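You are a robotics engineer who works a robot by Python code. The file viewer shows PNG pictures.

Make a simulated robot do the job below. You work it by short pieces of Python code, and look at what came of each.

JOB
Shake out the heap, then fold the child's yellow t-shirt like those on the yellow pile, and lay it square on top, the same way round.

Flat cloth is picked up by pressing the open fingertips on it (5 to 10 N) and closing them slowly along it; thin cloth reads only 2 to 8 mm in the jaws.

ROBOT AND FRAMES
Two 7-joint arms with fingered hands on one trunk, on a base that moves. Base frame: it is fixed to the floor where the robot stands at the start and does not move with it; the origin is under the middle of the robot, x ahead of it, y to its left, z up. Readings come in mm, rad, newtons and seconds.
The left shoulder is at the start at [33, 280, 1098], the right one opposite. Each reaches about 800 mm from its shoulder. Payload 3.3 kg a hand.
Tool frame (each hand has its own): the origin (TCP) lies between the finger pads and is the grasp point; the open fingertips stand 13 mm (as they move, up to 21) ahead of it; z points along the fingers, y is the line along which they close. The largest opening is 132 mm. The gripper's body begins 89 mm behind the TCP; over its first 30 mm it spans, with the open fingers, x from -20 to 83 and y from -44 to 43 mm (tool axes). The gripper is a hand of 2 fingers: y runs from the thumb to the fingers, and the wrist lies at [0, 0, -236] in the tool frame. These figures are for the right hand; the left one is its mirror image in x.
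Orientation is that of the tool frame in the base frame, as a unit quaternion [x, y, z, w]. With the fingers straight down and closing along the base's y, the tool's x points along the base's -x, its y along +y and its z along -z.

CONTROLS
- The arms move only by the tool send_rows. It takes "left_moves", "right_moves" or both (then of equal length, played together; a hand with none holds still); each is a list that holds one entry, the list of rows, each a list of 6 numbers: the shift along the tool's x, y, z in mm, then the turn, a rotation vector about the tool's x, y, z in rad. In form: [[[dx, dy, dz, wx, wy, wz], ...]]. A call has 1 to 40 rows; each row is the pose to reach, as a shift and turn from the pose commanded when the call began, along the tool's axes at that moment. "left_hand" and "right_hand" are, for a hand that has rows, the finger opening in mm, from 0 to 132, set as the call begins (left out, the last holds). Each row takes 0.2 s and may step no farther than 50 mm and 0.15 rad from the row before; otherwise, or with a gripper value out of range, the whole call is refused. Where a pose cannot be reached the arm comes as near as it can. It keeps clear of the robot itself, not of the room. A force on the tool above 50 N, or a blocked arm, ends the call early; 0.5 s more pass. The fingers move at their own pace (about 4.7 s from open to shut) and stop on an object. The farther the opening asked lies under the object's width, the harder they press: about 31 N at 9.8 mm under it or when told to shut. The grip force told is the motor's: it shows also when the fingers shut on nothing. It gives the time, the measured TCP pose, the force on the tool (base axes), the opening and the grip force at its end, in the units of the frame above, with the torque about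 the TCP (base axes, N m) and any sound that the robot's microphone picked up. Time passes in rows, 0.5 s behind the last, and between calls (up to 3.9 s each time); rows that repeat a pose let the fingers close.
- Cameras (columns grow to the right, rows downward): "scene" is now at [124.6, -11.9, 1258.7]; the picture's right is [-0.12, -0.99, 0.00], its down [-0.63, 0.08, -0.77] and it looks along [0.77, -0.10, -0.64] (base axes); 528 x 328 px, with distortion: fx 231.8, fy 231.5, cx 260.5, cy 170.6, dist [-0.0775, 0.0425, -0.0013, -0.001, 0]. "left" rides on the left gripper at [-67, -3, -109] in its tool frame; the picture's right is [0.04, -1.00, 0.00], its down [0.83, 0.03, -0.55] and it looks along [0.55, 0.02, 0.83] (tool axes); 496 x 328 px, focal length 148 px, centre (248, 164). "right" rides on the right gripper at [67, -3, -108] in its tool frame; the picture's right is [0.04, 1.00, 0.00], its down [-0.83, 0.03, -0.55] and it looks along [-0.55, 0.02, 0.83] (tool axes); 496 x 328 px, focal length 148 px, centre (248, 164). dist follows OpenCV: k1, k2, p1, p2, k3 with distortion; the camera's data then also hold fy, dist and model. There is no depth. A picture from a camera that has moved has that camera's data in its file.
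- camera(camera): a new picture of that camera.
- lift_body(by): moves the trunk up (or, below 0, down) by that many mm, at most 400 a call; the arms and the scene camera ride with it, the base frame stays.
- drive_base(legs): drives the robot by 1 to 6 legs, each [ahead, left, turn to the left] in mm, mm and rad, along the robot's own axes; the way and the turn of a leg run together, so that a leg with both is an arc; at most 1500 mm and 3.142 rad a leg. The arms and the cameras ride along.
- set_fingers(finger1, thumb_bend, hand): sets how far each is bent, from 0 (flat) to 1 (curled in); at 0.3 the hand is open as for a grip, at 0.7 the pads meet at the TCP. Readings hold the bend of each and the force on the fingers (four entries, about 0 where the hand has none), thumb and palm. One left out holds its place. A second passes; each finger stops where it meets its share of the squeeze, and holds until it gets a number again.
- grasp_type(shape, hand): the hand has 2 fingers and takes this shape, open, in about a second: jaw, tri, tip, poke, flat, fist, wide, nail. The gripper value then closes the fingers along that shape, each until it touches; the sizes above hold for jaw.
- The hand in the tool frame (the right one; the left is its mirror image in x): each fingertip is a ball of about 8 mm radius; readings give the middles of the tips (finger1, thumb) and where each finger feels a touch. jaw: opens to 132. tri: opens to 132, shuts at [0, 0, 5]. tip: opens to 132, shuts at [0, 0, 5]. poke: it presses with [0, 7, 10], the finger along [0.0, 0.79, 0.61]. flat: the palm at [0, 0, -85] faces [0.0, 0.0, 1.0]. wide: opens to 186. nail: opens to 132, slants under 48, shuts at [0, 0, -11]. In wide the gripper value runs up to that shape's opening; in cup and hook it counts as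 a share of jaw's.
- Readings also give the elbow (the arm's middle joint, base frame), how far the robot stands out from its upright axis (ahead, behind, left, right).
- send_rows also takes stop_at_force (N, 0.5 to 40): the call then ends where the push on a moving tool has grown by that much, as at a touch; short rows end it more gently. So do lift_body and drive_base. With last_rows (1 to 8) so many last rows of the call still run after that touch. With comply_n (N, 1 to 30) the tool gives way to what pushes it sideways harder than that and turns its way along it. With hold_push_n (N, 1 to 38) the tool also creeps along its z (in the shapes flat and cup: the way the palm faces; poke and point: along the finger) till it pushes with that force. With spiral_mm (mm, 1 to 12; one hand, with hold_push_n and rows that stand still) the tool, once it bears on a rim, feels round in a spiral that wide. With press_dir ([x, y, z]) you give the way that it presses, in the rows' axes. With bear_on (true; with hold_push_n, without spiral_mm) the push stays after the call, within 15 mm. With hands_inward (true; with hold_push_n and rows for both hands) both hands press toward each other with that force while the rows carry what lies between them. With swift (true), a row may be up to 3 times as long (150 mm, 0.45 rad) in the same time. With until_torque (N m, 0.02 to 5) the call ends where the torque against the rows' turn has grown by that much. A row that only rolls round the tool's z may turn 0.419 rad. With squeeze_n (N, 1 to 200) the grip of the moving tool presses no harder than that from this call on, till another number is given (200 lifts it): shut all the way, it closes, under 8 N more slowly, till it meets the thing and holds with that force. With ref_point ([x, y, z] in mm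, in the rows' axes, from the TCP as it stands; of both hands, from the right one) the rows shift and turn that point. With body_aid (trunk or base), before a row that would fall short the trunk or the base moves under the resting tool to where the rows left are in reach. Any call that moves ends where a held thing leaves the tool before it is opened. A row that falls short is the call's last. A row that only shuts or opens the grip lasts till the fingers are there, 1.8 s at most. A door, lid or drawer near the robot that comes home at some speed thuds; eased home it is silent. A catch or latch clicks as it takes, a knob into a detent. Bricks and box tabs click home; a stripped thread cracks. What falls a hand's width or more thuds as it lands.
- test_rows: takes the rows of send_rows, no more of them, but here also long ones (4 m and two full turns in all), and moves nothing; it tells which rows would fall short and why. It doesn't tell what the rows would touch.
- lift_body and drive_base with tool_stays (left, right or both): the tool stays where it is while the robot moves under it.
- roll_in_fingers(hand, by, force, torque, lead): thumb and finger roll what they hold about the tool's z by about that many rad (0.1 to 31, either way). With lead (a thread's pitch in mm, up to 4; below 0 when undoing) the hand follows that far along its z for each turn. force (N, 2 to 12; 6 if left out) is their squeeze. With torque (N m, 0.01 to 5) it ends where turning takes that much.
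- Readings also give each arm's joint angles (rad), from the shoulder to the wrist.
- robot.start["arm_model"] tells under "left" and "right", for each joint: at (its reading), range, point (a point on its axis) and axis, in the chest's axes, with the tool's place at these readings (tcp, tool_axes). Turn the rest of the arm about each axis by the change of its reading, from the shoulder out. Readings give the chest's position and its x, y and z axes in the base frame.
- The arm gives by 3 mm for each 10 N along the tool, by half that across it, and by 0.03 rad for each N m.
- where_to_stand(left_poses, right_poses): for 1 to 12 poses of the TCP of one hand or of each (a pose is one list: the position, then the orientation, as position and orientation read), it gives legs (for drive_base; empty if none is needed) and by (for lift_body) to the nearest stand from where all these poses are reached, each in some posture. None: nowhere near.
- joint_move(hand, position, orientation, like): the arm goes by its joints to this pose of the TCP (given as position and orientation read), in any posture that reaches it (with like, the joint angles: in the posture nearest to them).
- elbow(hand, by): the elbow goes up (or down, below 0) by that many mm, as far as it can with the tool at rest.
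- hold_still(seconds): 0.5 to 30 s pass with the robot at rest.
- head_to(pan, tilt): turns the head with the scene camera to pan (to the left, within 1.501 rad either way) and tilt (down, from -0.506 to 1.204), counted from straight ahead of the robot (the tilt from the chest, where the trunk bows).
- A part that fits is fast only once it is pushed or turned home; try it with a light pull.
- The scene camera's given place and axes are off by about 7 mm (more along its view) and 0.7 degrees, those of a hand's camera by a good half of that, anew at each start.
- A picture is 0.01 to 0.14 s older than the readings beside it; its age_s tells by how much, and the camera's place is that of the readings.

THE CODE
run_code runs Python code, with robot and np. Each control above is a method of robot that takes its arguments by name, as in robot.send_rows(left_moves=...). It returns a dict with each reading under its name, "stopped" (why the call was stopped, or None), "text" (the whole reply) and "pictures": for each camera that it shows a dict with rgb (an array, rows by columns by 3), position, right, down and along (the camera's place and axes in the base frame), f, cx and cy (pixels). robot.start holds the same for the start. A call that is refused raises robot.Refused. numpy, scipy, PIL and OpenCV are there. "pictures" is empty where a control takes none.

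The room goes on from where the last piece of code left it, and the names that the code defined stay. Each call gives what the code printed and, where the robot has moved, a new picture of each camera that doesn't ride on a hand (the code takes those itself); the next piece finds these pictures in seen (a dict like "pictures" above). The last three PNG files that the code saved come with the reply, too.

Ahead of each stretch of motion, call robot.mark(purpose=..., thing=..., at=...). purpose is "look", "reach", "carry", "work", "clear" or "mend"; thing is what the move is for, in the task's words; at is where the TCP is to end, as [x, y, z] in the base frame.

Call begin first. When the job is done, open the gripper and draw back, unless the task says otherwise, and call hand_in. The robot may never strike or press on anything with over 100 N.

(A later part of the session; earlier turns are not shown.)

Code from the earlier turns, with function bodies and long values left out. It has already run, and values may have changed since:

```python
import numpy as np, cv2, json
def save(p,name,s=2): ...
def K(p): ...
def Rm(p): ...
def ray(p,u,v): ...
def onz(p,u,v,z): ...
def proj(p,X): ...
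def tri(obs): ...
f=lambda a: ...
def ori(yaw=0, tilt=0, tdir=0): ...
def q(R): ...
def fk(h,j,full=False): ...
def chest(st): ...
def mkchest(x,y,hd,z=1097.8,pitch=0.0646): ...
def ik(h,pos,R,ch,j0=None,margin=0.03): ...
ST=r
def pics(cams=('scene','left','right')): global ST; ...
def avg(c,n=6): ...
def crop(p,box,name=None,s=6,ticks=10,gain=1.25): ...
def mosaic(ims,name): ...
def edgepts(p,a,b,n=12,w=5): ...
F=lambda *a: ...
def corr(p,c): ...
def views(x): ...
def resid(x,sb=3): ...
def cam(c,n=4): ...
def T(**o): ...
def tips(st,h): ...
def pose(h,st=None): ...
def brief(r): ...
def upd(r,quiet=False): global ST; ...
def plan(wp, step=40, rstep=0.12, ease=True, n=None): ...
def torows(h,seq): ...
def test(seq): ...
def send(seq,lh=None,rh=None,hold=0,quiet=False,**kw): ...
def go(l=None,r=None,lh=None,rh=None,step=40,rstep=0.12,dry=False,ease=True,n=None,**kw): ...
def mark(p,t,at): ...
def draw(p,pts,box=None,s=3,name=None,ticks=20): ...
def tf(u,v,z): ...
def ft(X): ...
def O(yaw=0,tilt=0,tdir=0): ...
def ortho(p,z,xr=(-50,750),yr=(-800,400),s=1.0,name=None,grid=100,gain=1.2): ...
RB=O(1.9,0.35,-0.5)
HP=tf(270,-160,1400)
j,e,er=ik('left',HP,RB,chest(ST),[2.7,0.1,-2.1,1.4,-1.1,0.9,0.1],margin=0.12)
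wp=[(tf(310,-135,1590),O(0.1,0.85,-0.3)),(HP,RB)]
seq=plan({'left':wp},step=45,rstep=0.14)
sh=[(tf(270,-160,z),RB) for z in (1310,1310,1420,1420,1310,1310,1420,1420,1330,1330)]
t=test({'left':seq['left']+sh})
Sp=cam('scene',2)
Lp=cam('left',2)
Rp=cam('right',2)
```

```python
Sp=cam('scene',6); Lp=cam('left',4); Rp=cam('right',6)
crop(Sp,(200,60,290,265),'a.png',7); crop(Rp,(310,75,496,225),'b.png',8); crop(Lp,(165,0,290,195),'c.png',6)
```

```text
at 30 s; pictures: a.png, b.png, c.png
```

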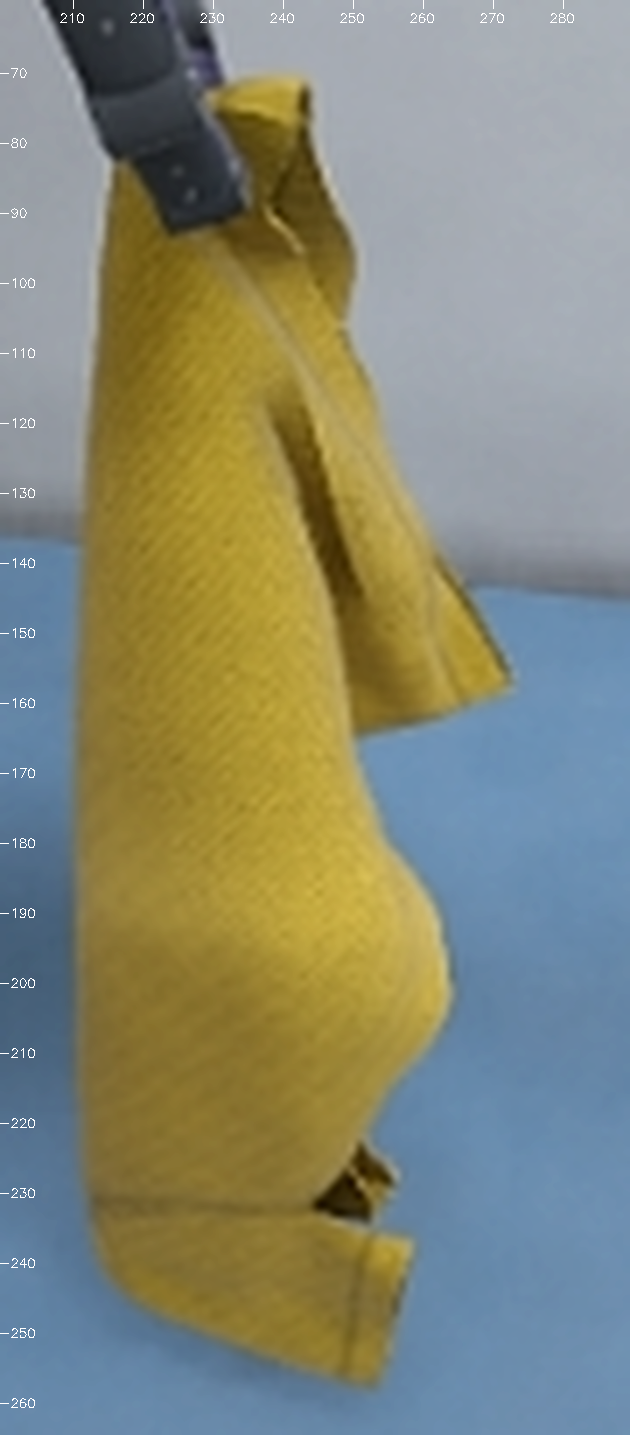

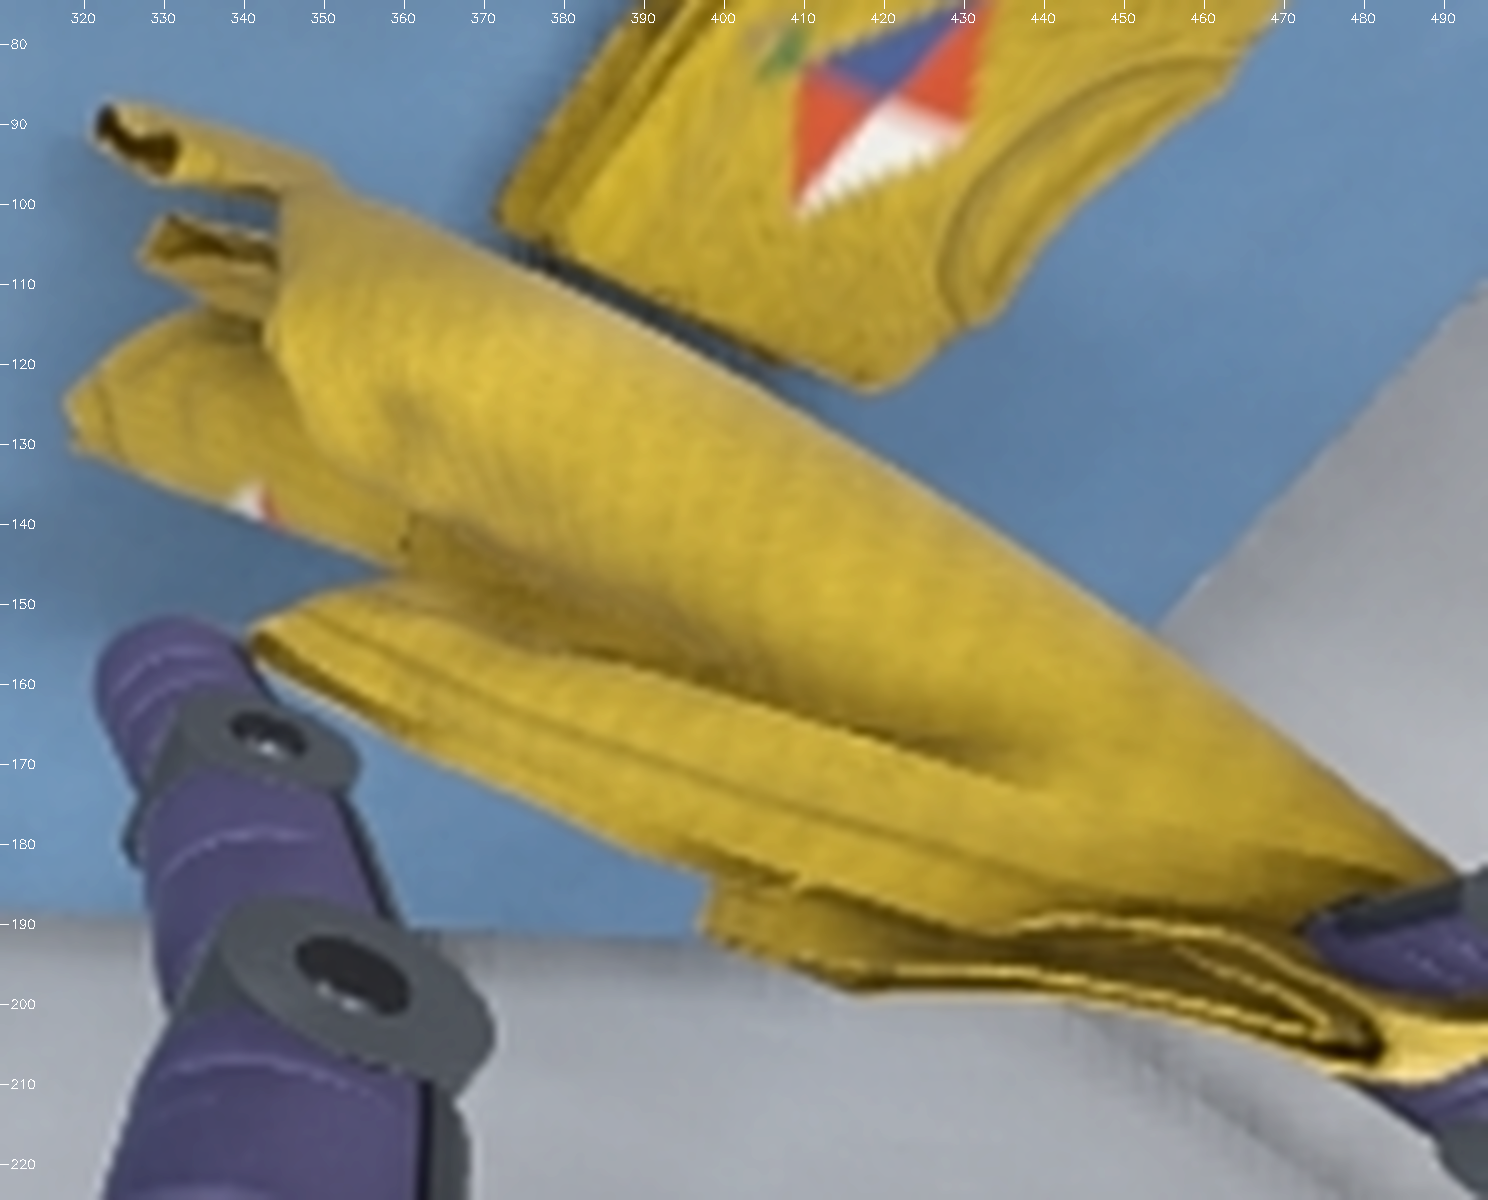

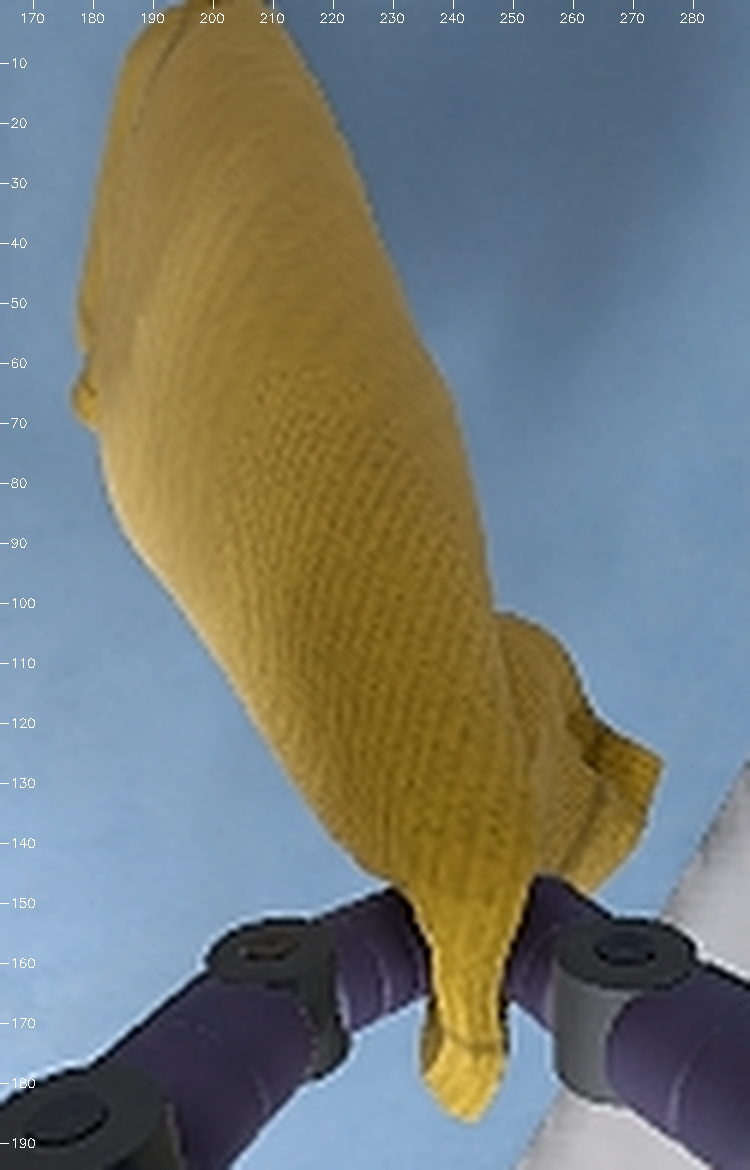

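```python
def T2(*o):
    X,e=tri(o); return ft(X),e
print('sleeve armpit corner',T2((Sp,258.7,237),(Rp,331.5,95.5)))
print('sleeve top corner',T2((Sp,253.7,258),(Rp,322,89)))
print('hem corner near',T2((Sp,273,157.5),(Rp,340,154)))
print('far sleeve',T2((Sp,256.5,228.5),(Rp,326.5,106.5)),T2((Sp,253,233.5),(Rp,331,101.5)))
print('far hem corner',T2((Lp,275,126),(Rp,397,190)))
print('bulge',T2((Sp,264,200),(Rp,343,116)))
print('shoulder',T2((Sp,213,238),(Rp,350,95)))
print(ft(pose('left')[0]))
```

```text
sleeve armpit corner (array([ 208.6, -213. ,  974.7]), [0.8, 0.8])
sleeve top corner (array([ 200.9, -198.8,  862.3]), [2.1, 2.1])
hem corner near (array([ 319.9, -226.7, 1135.7]), [0.4, 0.4])
far sleeve (array([ 246.3, -201.1,  943.5]), [0.5, 0.5]) (array([ 229. , -194.8,  948.5]), [0.1, 0.1])
far hem corner (array([ 333.7, -168. , 1250.5]), [1.3, 1.3])
bulge (array([ 242.2, -220. , 1080.5]), [2.5, 2.5])
shoulder (array([222.9, -86.2, 877.2]), [11.4, 11.4])
[ 270.  -159.7 1330.2]
at 30 s; pictures: none, as the robot has not moved
```

```python
RS=O(-np.pi/2,1.2,np.pi/2); GS=tf(203,-180,960); preS=GS-RS[:,2]*85
LP=tf(270,-160,1410)
wl=[(tf(270,-160,1380),RB),(LP,RB)]; wr=[(tf(200,-390,1150),O(-0.9,0.6,np.pi/2)),(preS,RS)]
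go(l=wl,r=wr,dry=True)
go(r=wr+[(GS,RS)],dry=True)
go(r=wr+[(GS,RS),(tf(203,-330,1100),O(-np.pi/2,0.8,np.pi/2)),(tf(250,-420,1380),O(-np.pi/2,0.3,0.5))],dry=True)
```

```text
TEST n=18: every row is in reach
left fingertips at the last pose, as now bent (base frame): [[689.0, -115.0, 1402.0], [703.0, -109.0, 1405.0]]
right fingertips at the last pose, as now bent (base frame): [[709.0, -204.0, 990.0], [562.0, -215.0, 990.0]]
TEST n=20: every row is in reach
right fingertips at the last pose, as now bent (base frame): [[704.0, -125.0, 960.0], [556.0, -135.0, 959.0]]
TEST n=33: right hand would fall short: row 28, 29, 30, 31, 32, 33 (row 28: joint 5, 7 at its end (1 is at the shoulder); short by 39.0 mm and 0.105 rad; another posture of the arm reaches the last pose; with body_aid the robot looks for a place from which the rows are in reach)
right fingertips at the last pose, as now bent (base frame): [[766.0, -367.0, 1396.0], [623.0, -374.0, 1357.0]]
at 30 s; pictures: scene
```

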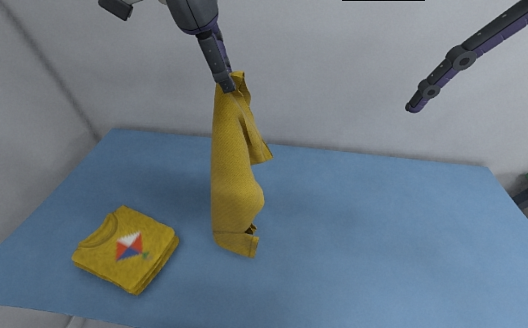

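```python
RS=O(np.pi/2,1.2,np.pi/2)
wr=[(tf(200,-390,1150),O(0.9,0.6,np.pi/2)),(preS,RS)]
go(l=wl,r=wr,dry=True)
go(r=wr+[(GS,RS),(tf(203,-330,1100),O(np.pi/2,0.8,np.pi/2)),(tf(270,-400,1400),O(np.pi/2,0.4,0.8))],dry=True,step=48,rstep=0.145)
go(r=[(tf(270,-400,1400),O(np.pi/2,0.4,0.8)),(tf(450,-480,1330),O(np.pi/2,0.7,0)),(tf(30,-480,820),O(np.pi/2,0.0,0))],dry=True,step=48,rstep=0.145)
```

```text
TEST n=18: every row is in reach
left fingertips at the last pose, as now bent (base frame): [[689.0, -115.0, 1402.0], [703.0, -109.0, 1405.0]]
right fingertips at the last pose, as now bent (base frame): [[562.0, -215.0, 990.0], [709.0, -204.0, 991.0]]
TEST n=28: every row is in reach
right fingertips at the last pose, as now bent (base frame): [[642.0, -350.0, 1377.0], [784.0, -346.0, 1417.0]]
TEST n=32: every row is in reach
right fingertips at the last pose, as now bent (base frame): [[406.0, -452.0, 816.0], [553.0, -441.0, 816.0]]
at 30 s; pictures: scene
```

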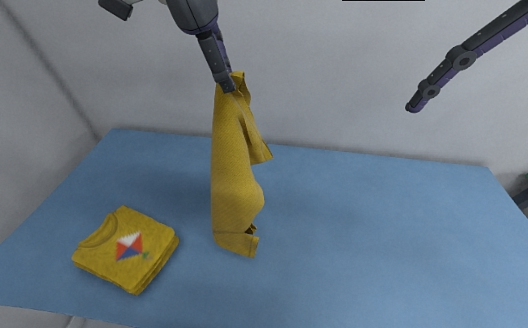

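```python
mark('reach','sleeve of the t-shirt',GS)
r=go(l=wl,r=wr,rh=50)
Sp=cam('scene',4); Rp=cam('right',4)
pts=[GS]
draw(Sp,pts,(190,20,370,290),4,'a.png'); draw(Rp,pts,None,3,'b.png')
```

```text
t=35.2 stopped=None base=[292.2, -240.4, 0.089] chestz=1348
 left p=[696.8, -111.0, 1410.4] F=[0.1, 0.0, -0.6] gap=0.0 grip=31.4 j=[2.71, 0.08, -2.03, 1.29, -1.25, 0.95, 0.01]
 right p=[635.6, -214.3, 992.3] F=[0.0, 0.2, 0.1] gap=49.4 grip=0.1 j=[1.24, 0.58, -2.14, 1.67, 0.18, 0.31, -0.54]
 left joints allow a turn about the tool's z of: [3.491, -3.142]
 right joints allow a turn about the tool's z of: [4.014, -2.618]
at 35 s; pictures: scene, a.png, b.png
```

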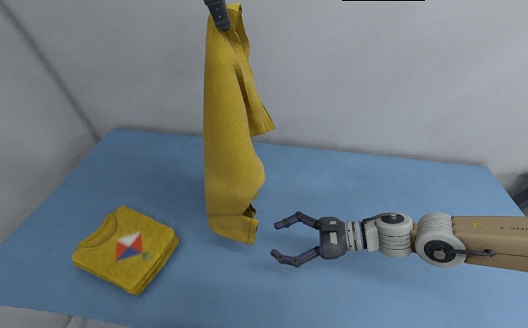

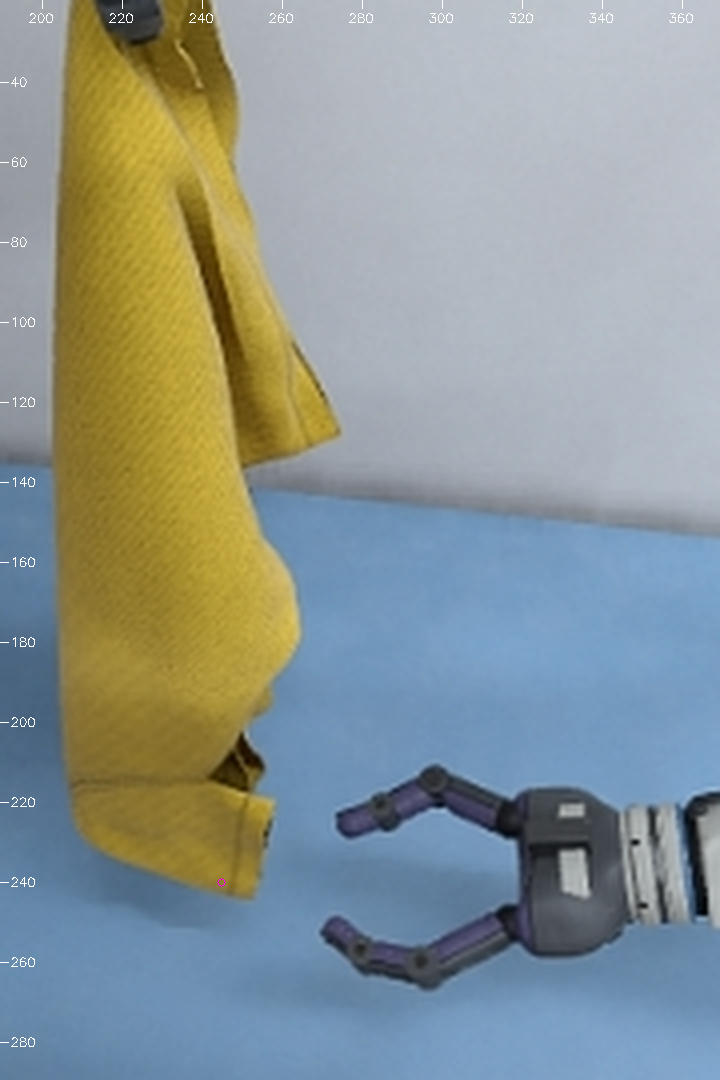

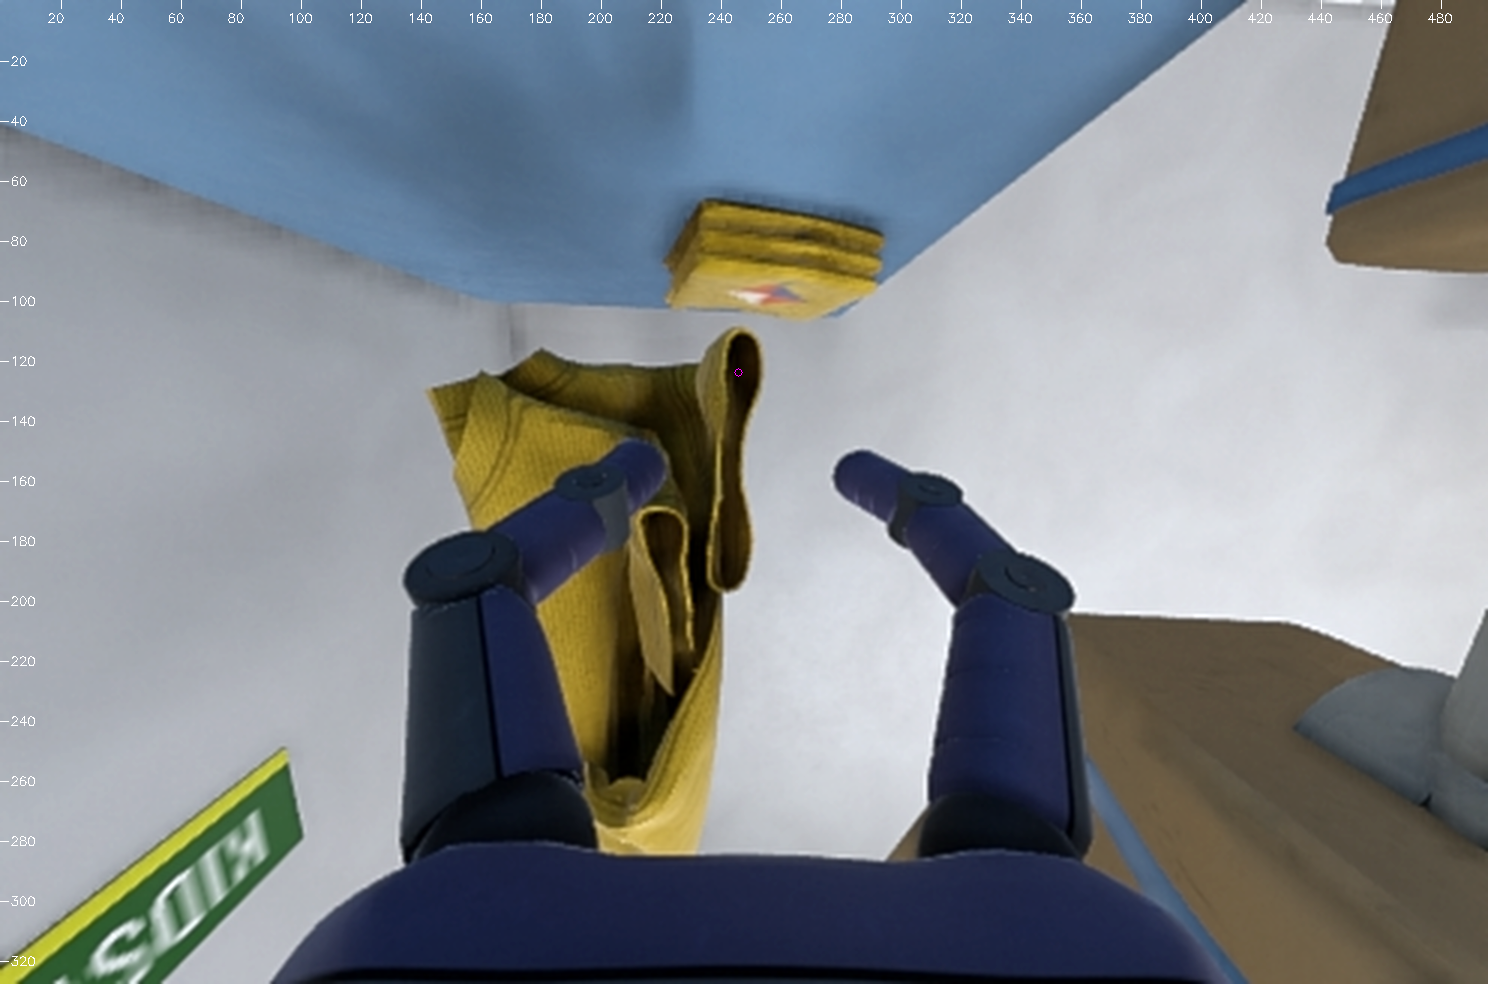

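```python
print(T2((Sp,252.7,244.5),(Rp,247,108.5)),T2((Sp,258.2,219.5),(Rp,243,197)),T2((Sp,254,217),(Rp,220,168)))
GS=tf(202,-180,962)
r=go(r=[(GS,RS)],step=25)
a=draw(cam('right',2),[],(150,80,350,260),4)
r=go(r=[(GS,RS)],rh=0,n=1,hold=7)
Sp=cam('scene',2); Rp=cam('right',2)
mosaic([a,draw(Rp,[],(150,80,350,260),4)],'b.png');draw(Sp,[],(190,160,330,290),6,'a.png')
```

```text
(array([ 202.2, -199. ,  943.1]), [0.2, 0.2]) (array([ 206.6, -211.3, 1055.3]), [3.7, 3.7]) (array([ 235.6, -197.9, 1019.2]), [0.5, 0.5])
t=36.7 stopped=None base=[292.2, -240.5, 0.089] chestz=1348
 left p=[696.8, -110.4, 1410.4] F=[0.0, -0.2, -0.7] gap=0.0 grip=30.6 j=[2.71, 0.08, -2.03, 1.29, -1.25, 0.95, 0.01]
 right p=[630.5, -133.9, 962.2] F=[0.4, -0.1, -0.3] gap=49.4 grip=0.2 j=[1.11, 0.33, -2.06, 1.45, 0.17, 0.25, -0.52]
 right joints allow a turn about the tool's z of: [4.712, -2.793]
t=38.8 stopped=None base=[292.2, -240.5, 0.089] chestz=1348
 left p=[696.8, -110.4, 1410.3] F=[0.0, -0.2, -0.9] gap=0.0 grip=31.5 j=[2.71, 0.08, -2.03, 1.29, -1.25, 0.95, 0.01]
 right p=[631.0, -135.4, 961.9] F=[0.2, 0.1, -0.5] gap=0.0 grip=0.3 j=[1.11, 0.33, -2.06, 1.45, 0.18, 0.25, -0.52]
 right joints allow a turn about the tool's z of: [4.712, -2.793]
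at 39 s; pictures: scene, b.png, a.png
```

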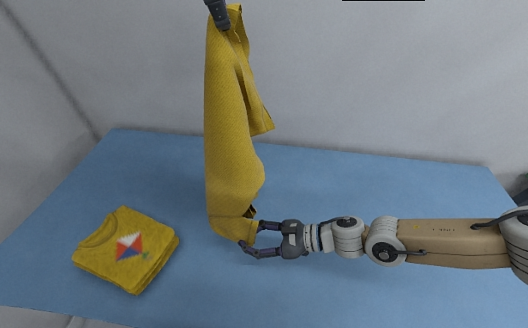

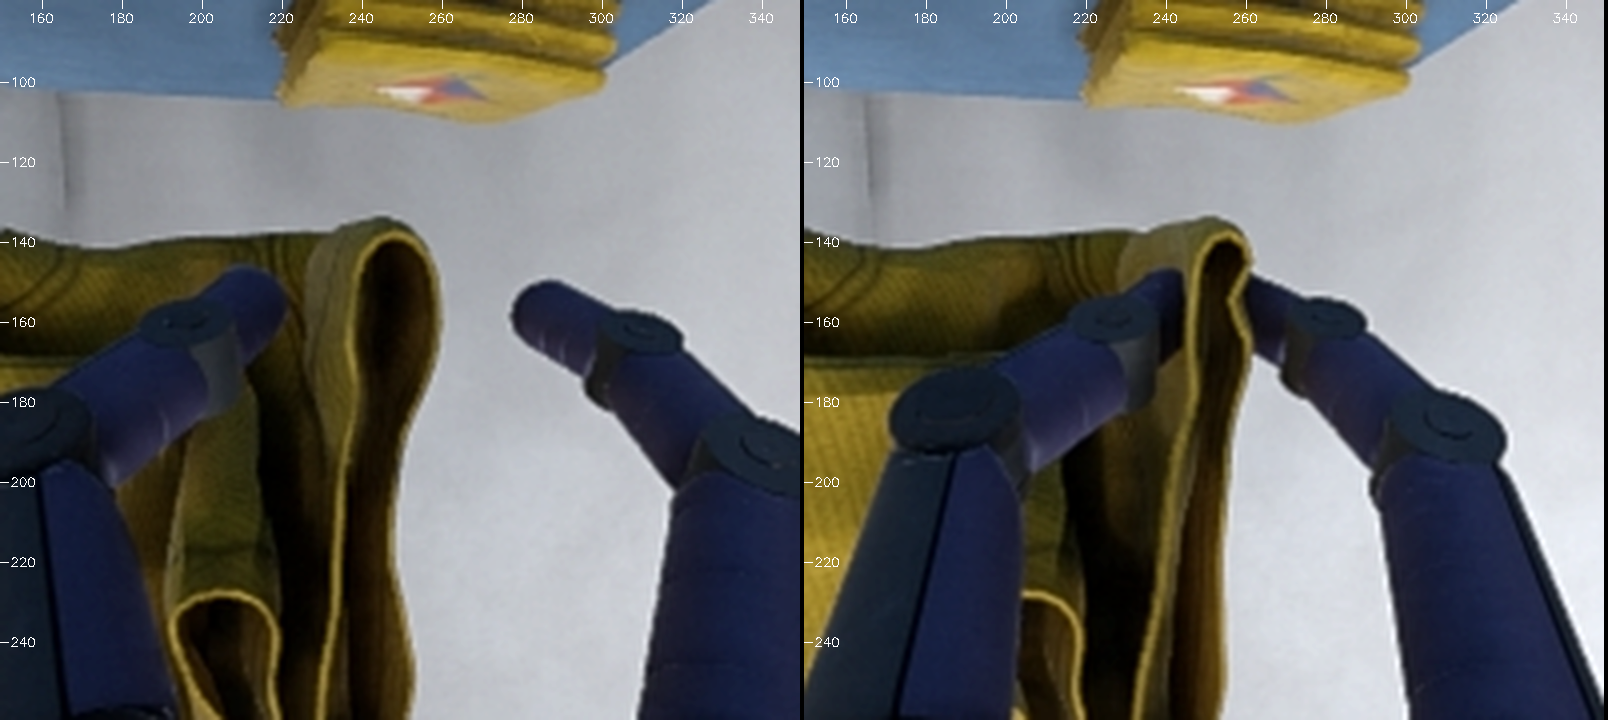

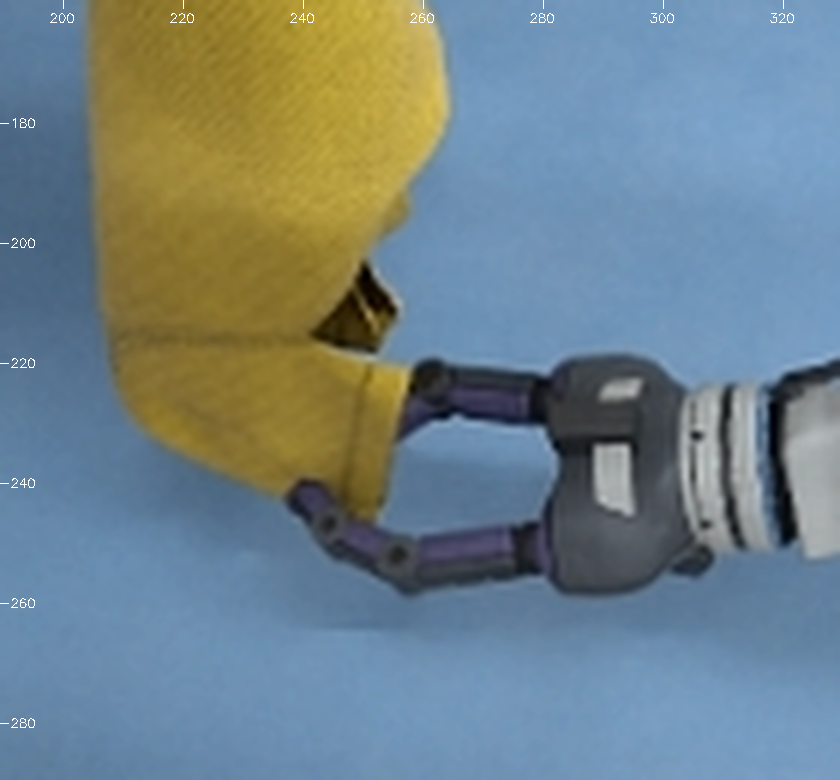

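```python
RR1=O(np.pi/2,0.45,1.0); PR1=tf(260,-330,1400)
RL1=O(np.pi/2,0.5,-np.pi/2); PL1=tf(260,-40,1200)
wl=[(tf(268,-90,1350),O(1.75,0.4,-0.9)),(PL1,RL1)]; wr=[(tf(215,-320,1130),O(np.pi/2,0.9,np.pi/2)),(PR1,RR1)]
seq=plan({'left':wl,'right':wr}); t=test(seq)
print([round(np.linalg.norm(a[0]-b[0])) for a,b in zip(seq['left'],seq['right'])])
brief(ST)
Rp=cam('right',2); draw(Rp,[],(150,80,350,260),4,'a.png')
```

```text
TEST n=14: every row is in reach
left fingertips at the last pose, as now bent (base frame): [[668.0, 5.0, 1194.0], [684.0, 6.0, 1194.0]]
right fingertips at the last pose, as now bent (base frame): [[692.0, -278.0, 1392.0], [707.0, -278.0, 1396.0]]
[441, 418, 396, 376, 356, 333, 306, 284, 271, 270, 281, 303, 334, 352]
t=38.8 stopped=None base=[292.2, -240.5, 0.089] chestz=1348
 left p=[696.8, -110.4, 1410.3] F=[0.0, -0.2, -0.9] gap=0.0 grip=31.5 j=[2.71, 0.08, -2.03, 1.29, -1.25, 0.95, 0.01]
 right p=[631.0, -135.4, 961.9] F=[0.2, 0.1, -0.5] gap=0.0 grip=0.3 j=[1.11, 0.33, -2.06, 1.45, 0.18, 0.25, -0.52]
 right joints allow a turn about the tool's z of: [4.712, -2.793]
at 39 s; pictures: scene, a.png
```

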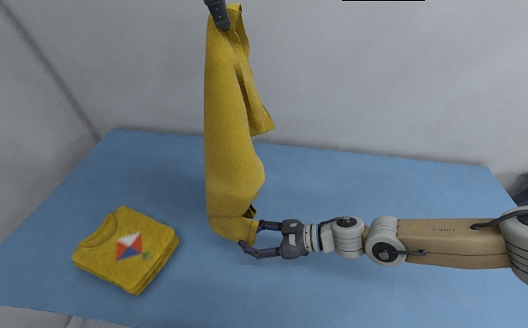

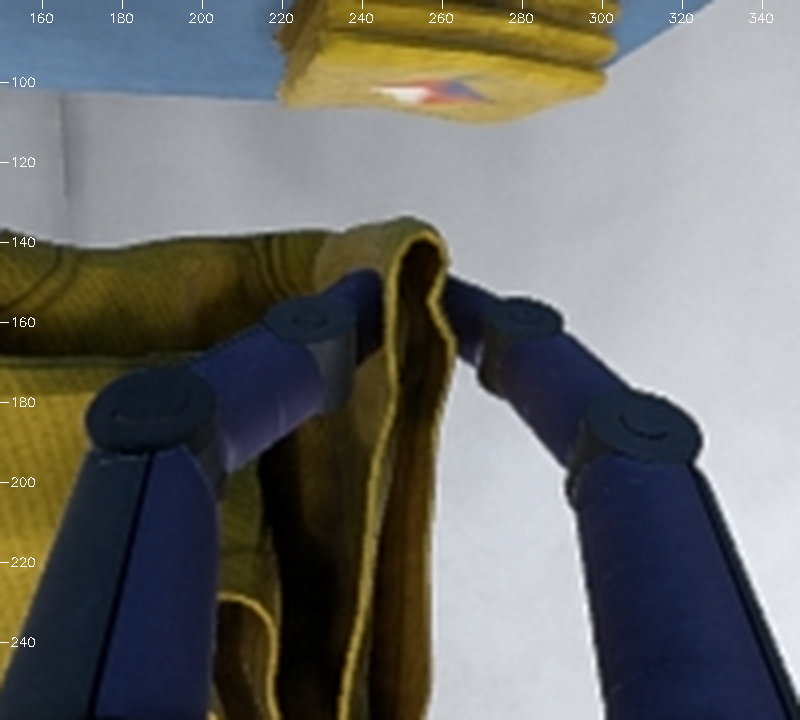

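```python
mark('work','open out the t-shirt',PR1)
r=send(seq)
Sp=cam('scene',2); Rp=cam('right',2); Lp=cam('left',2)
draw(Sp,[],(100,0,400,300),4,'a.png'); save(Lp,'b.png',2); save(Rp,'c.png',2)
```

```text
t=43.5 stopped=None base=[292.2, -240.4, 0.089] chestz=1348
 left p=[677.9, 9.2, 1199.6] F=[0.0, -0.2, 0.1] gap=0.0 grip=31.0 j=[2.26, 0.78, -2.14, 1.78, -0.9, 0.7, -0.39]
 right p=[699.3, -278.2, 1400.6] F=[-0.1, 0.3, -0.6] gap=0.0 grip=31.1 j=[2.69, 0.27, -2.02, 1.51, -0.92, 0.92, 0.01]
 left joints allow a turn about the tool's z of: [2.793, -3.491]
 right joints allow a turn about the tool's z of: [3.142, -3.316]
at 44 s; pictures: scene, a.png, b.png, c.png
```

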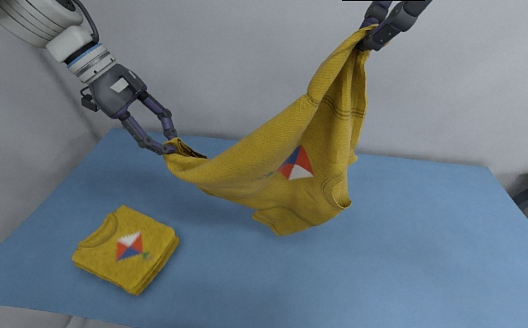

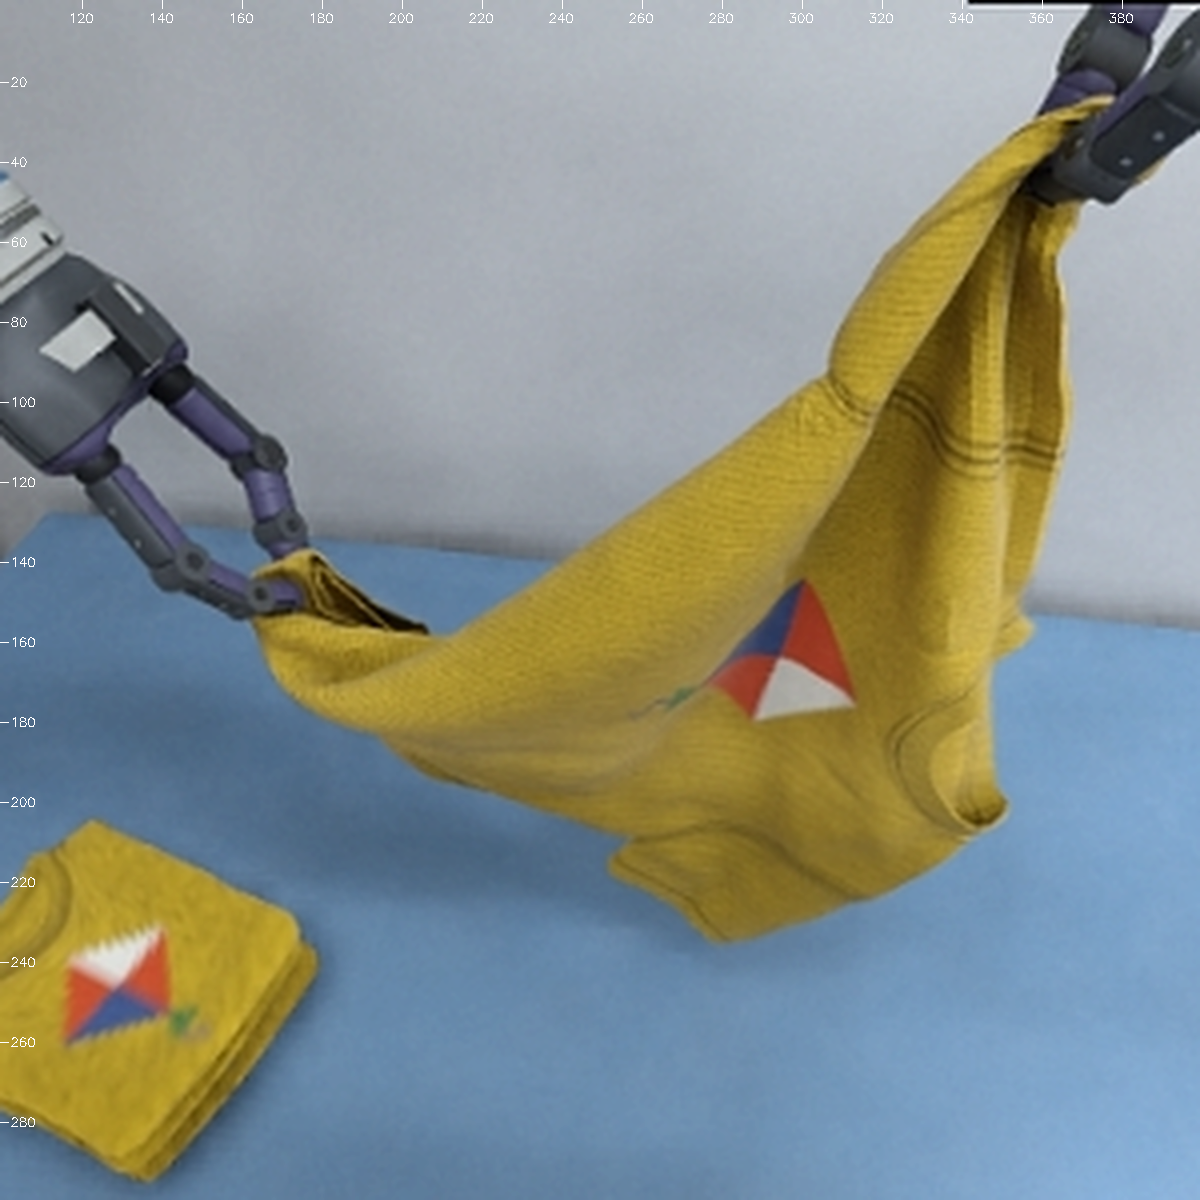

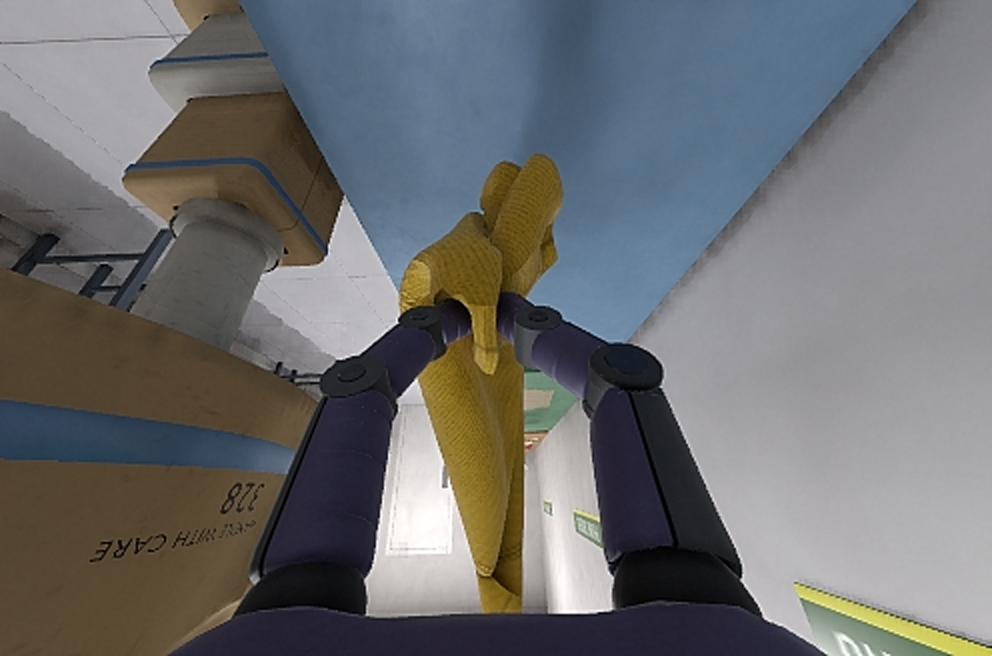

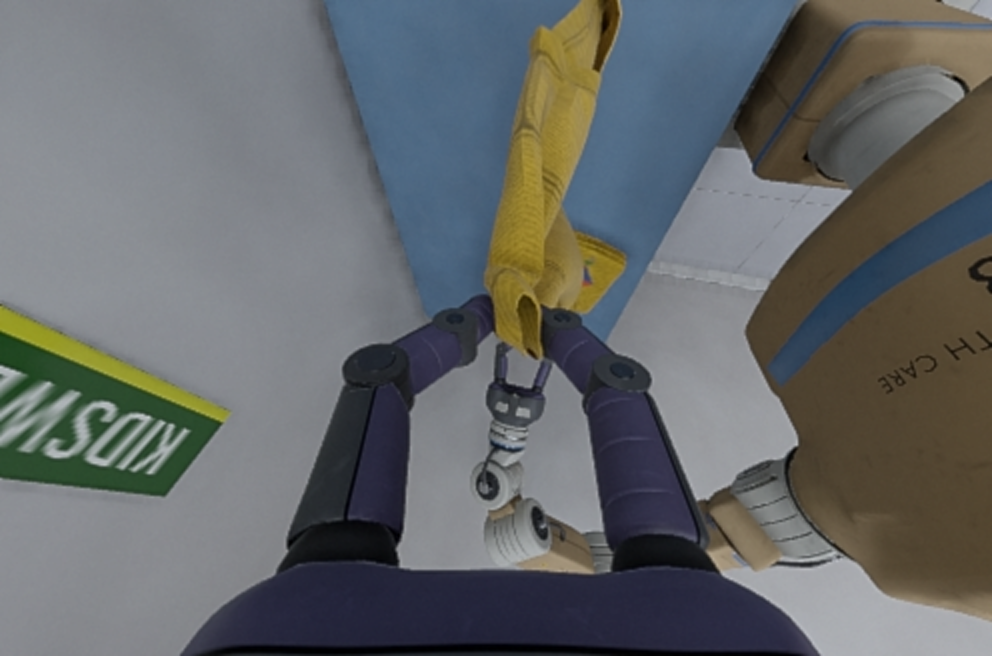

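```python
RL2=O(np.pi/2,1.0,-np.pi/2); PL2=tf(260,-70,1080)
seq=plan({'left':[(PL2,RL2)]},step=25,rstep=0.08); seq['left']=[pose('left')]*3+seq['left']
t=test(seq)
if 'every row is in reach' in t['text']:
    mark('reach','hem corner of the t-shirt',PL2)
    r=send(seq,lh=55)
    Sp=cam('scene',6); Rp=cam('right',2); Lp=cam('left',4)
    draw(Sp,[],(200,10,420,290),4,'a.png'); draw(Lp,[],None,3,'b.png'); save(Rp,'c.png',2)
```

```text
TEST n=11: every row is in reach
left fingertips at the last pose, as now bent (base frame): [[670.0, -27.0, 1076.0], [686.0, -26.0, 1076.0]]
t=48.5 stopped=None base=[292.2, -240.5, 0.089] chestz=1349
 left p=[679.7, -21.6, 1079.9] F=[-0.1, -0.7, -0.1] gap=55.4 grip=0.2 j=[1.66, 0.95, -2.11, 1.66, -0.32, 0.71, -0.58]
 right p=[699.2, -277.9, 1400.6] F=[0.0, 0.0, -0.8] gap=0.0 grip=31.2 j=[2.69, 0.27, -2.02, 1.52, -0.92, 0.92, 0.01]
 left joints allow a turn about the tool's z of: [2.618, -3.84]
at 50 s; pictures: scene, a.png, b.png, c.png
```

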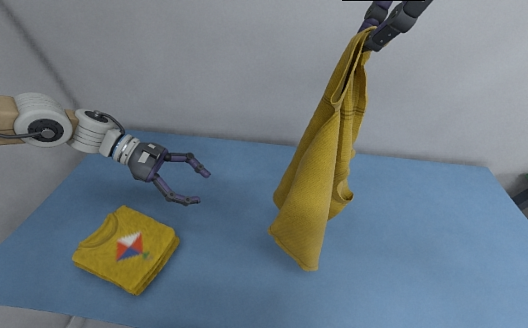

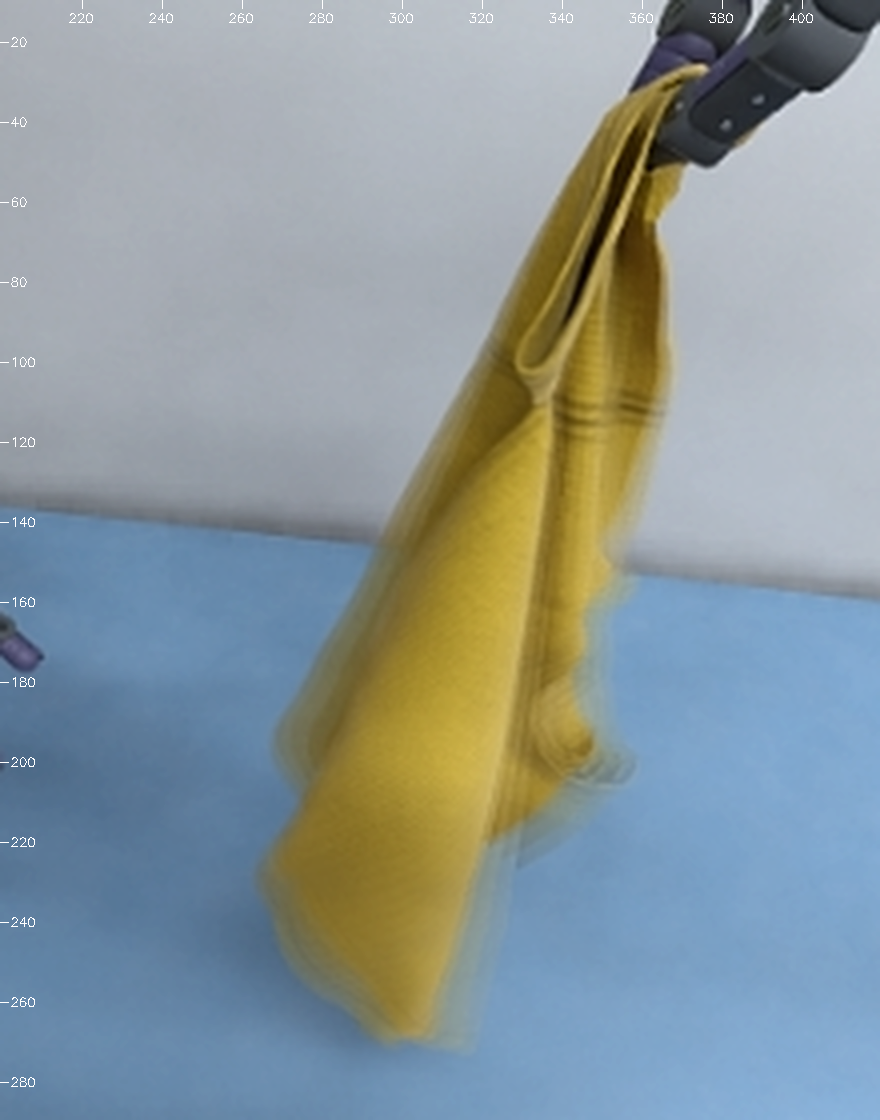

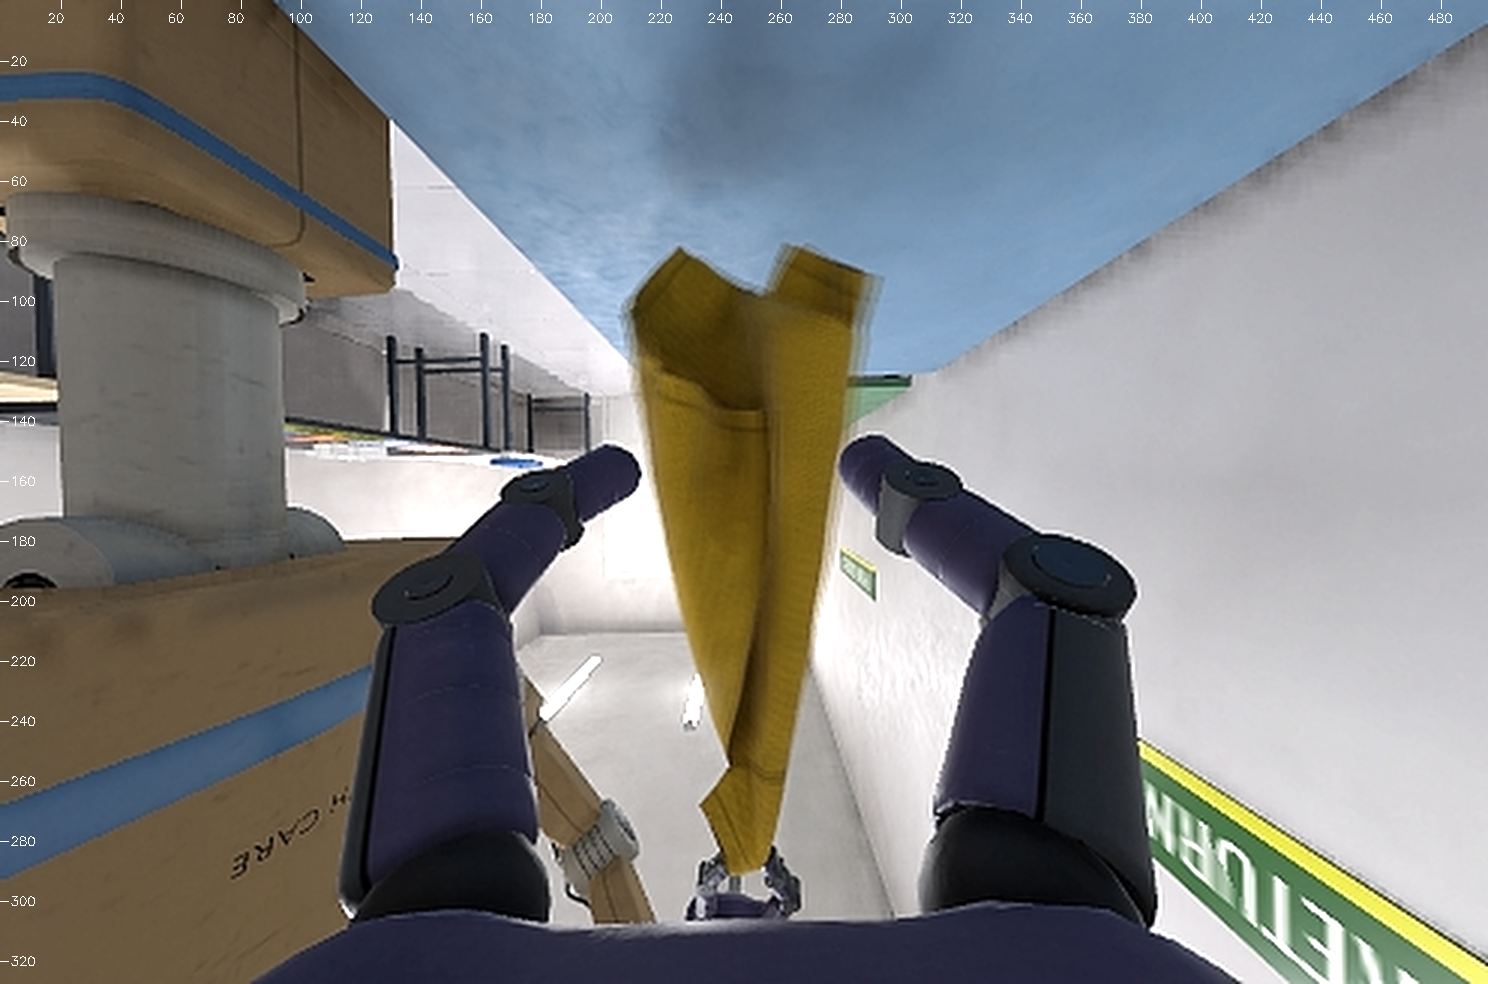

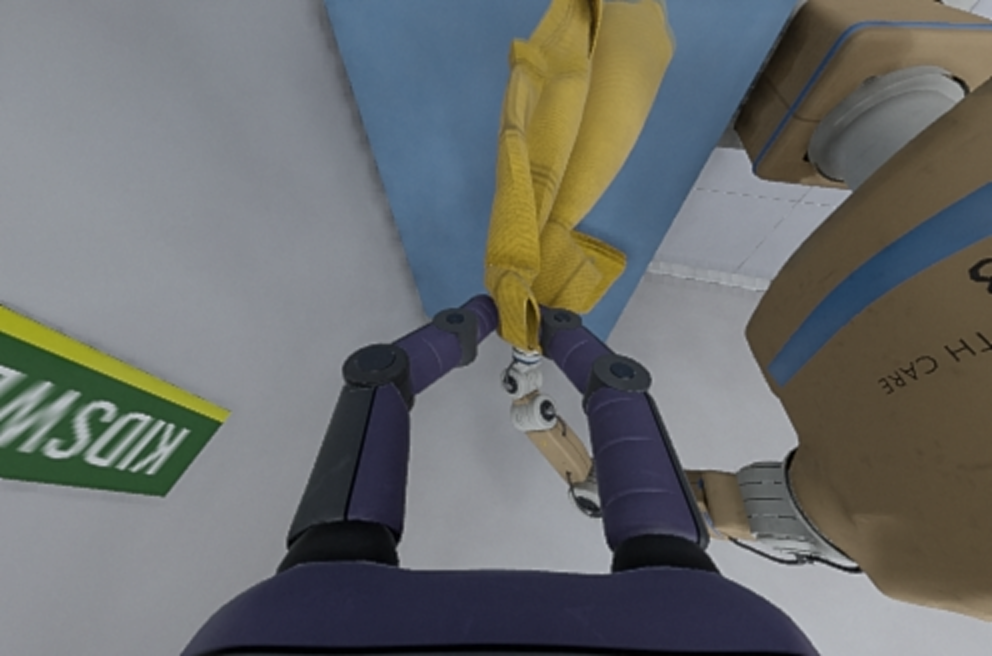

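```python
Sp=cam('scene',1); Lp=cam('left',1); Rp=cam('right',1); Sp2=cam('scene',1)
print(np.abs(Sp['rgb'].astype(int)-Sp2['rgb']).mean())
crop(Sp,(240,15,400,285),'a.png',5); crop(Lp,(195,70,305,300),'b.png',6,gain=1.7); crop(Rp,(230,0,350,190),'c.png',6)
```

```text
1.2634885439763488
at 53 s; pictures: a.png, b.png, c.png
```

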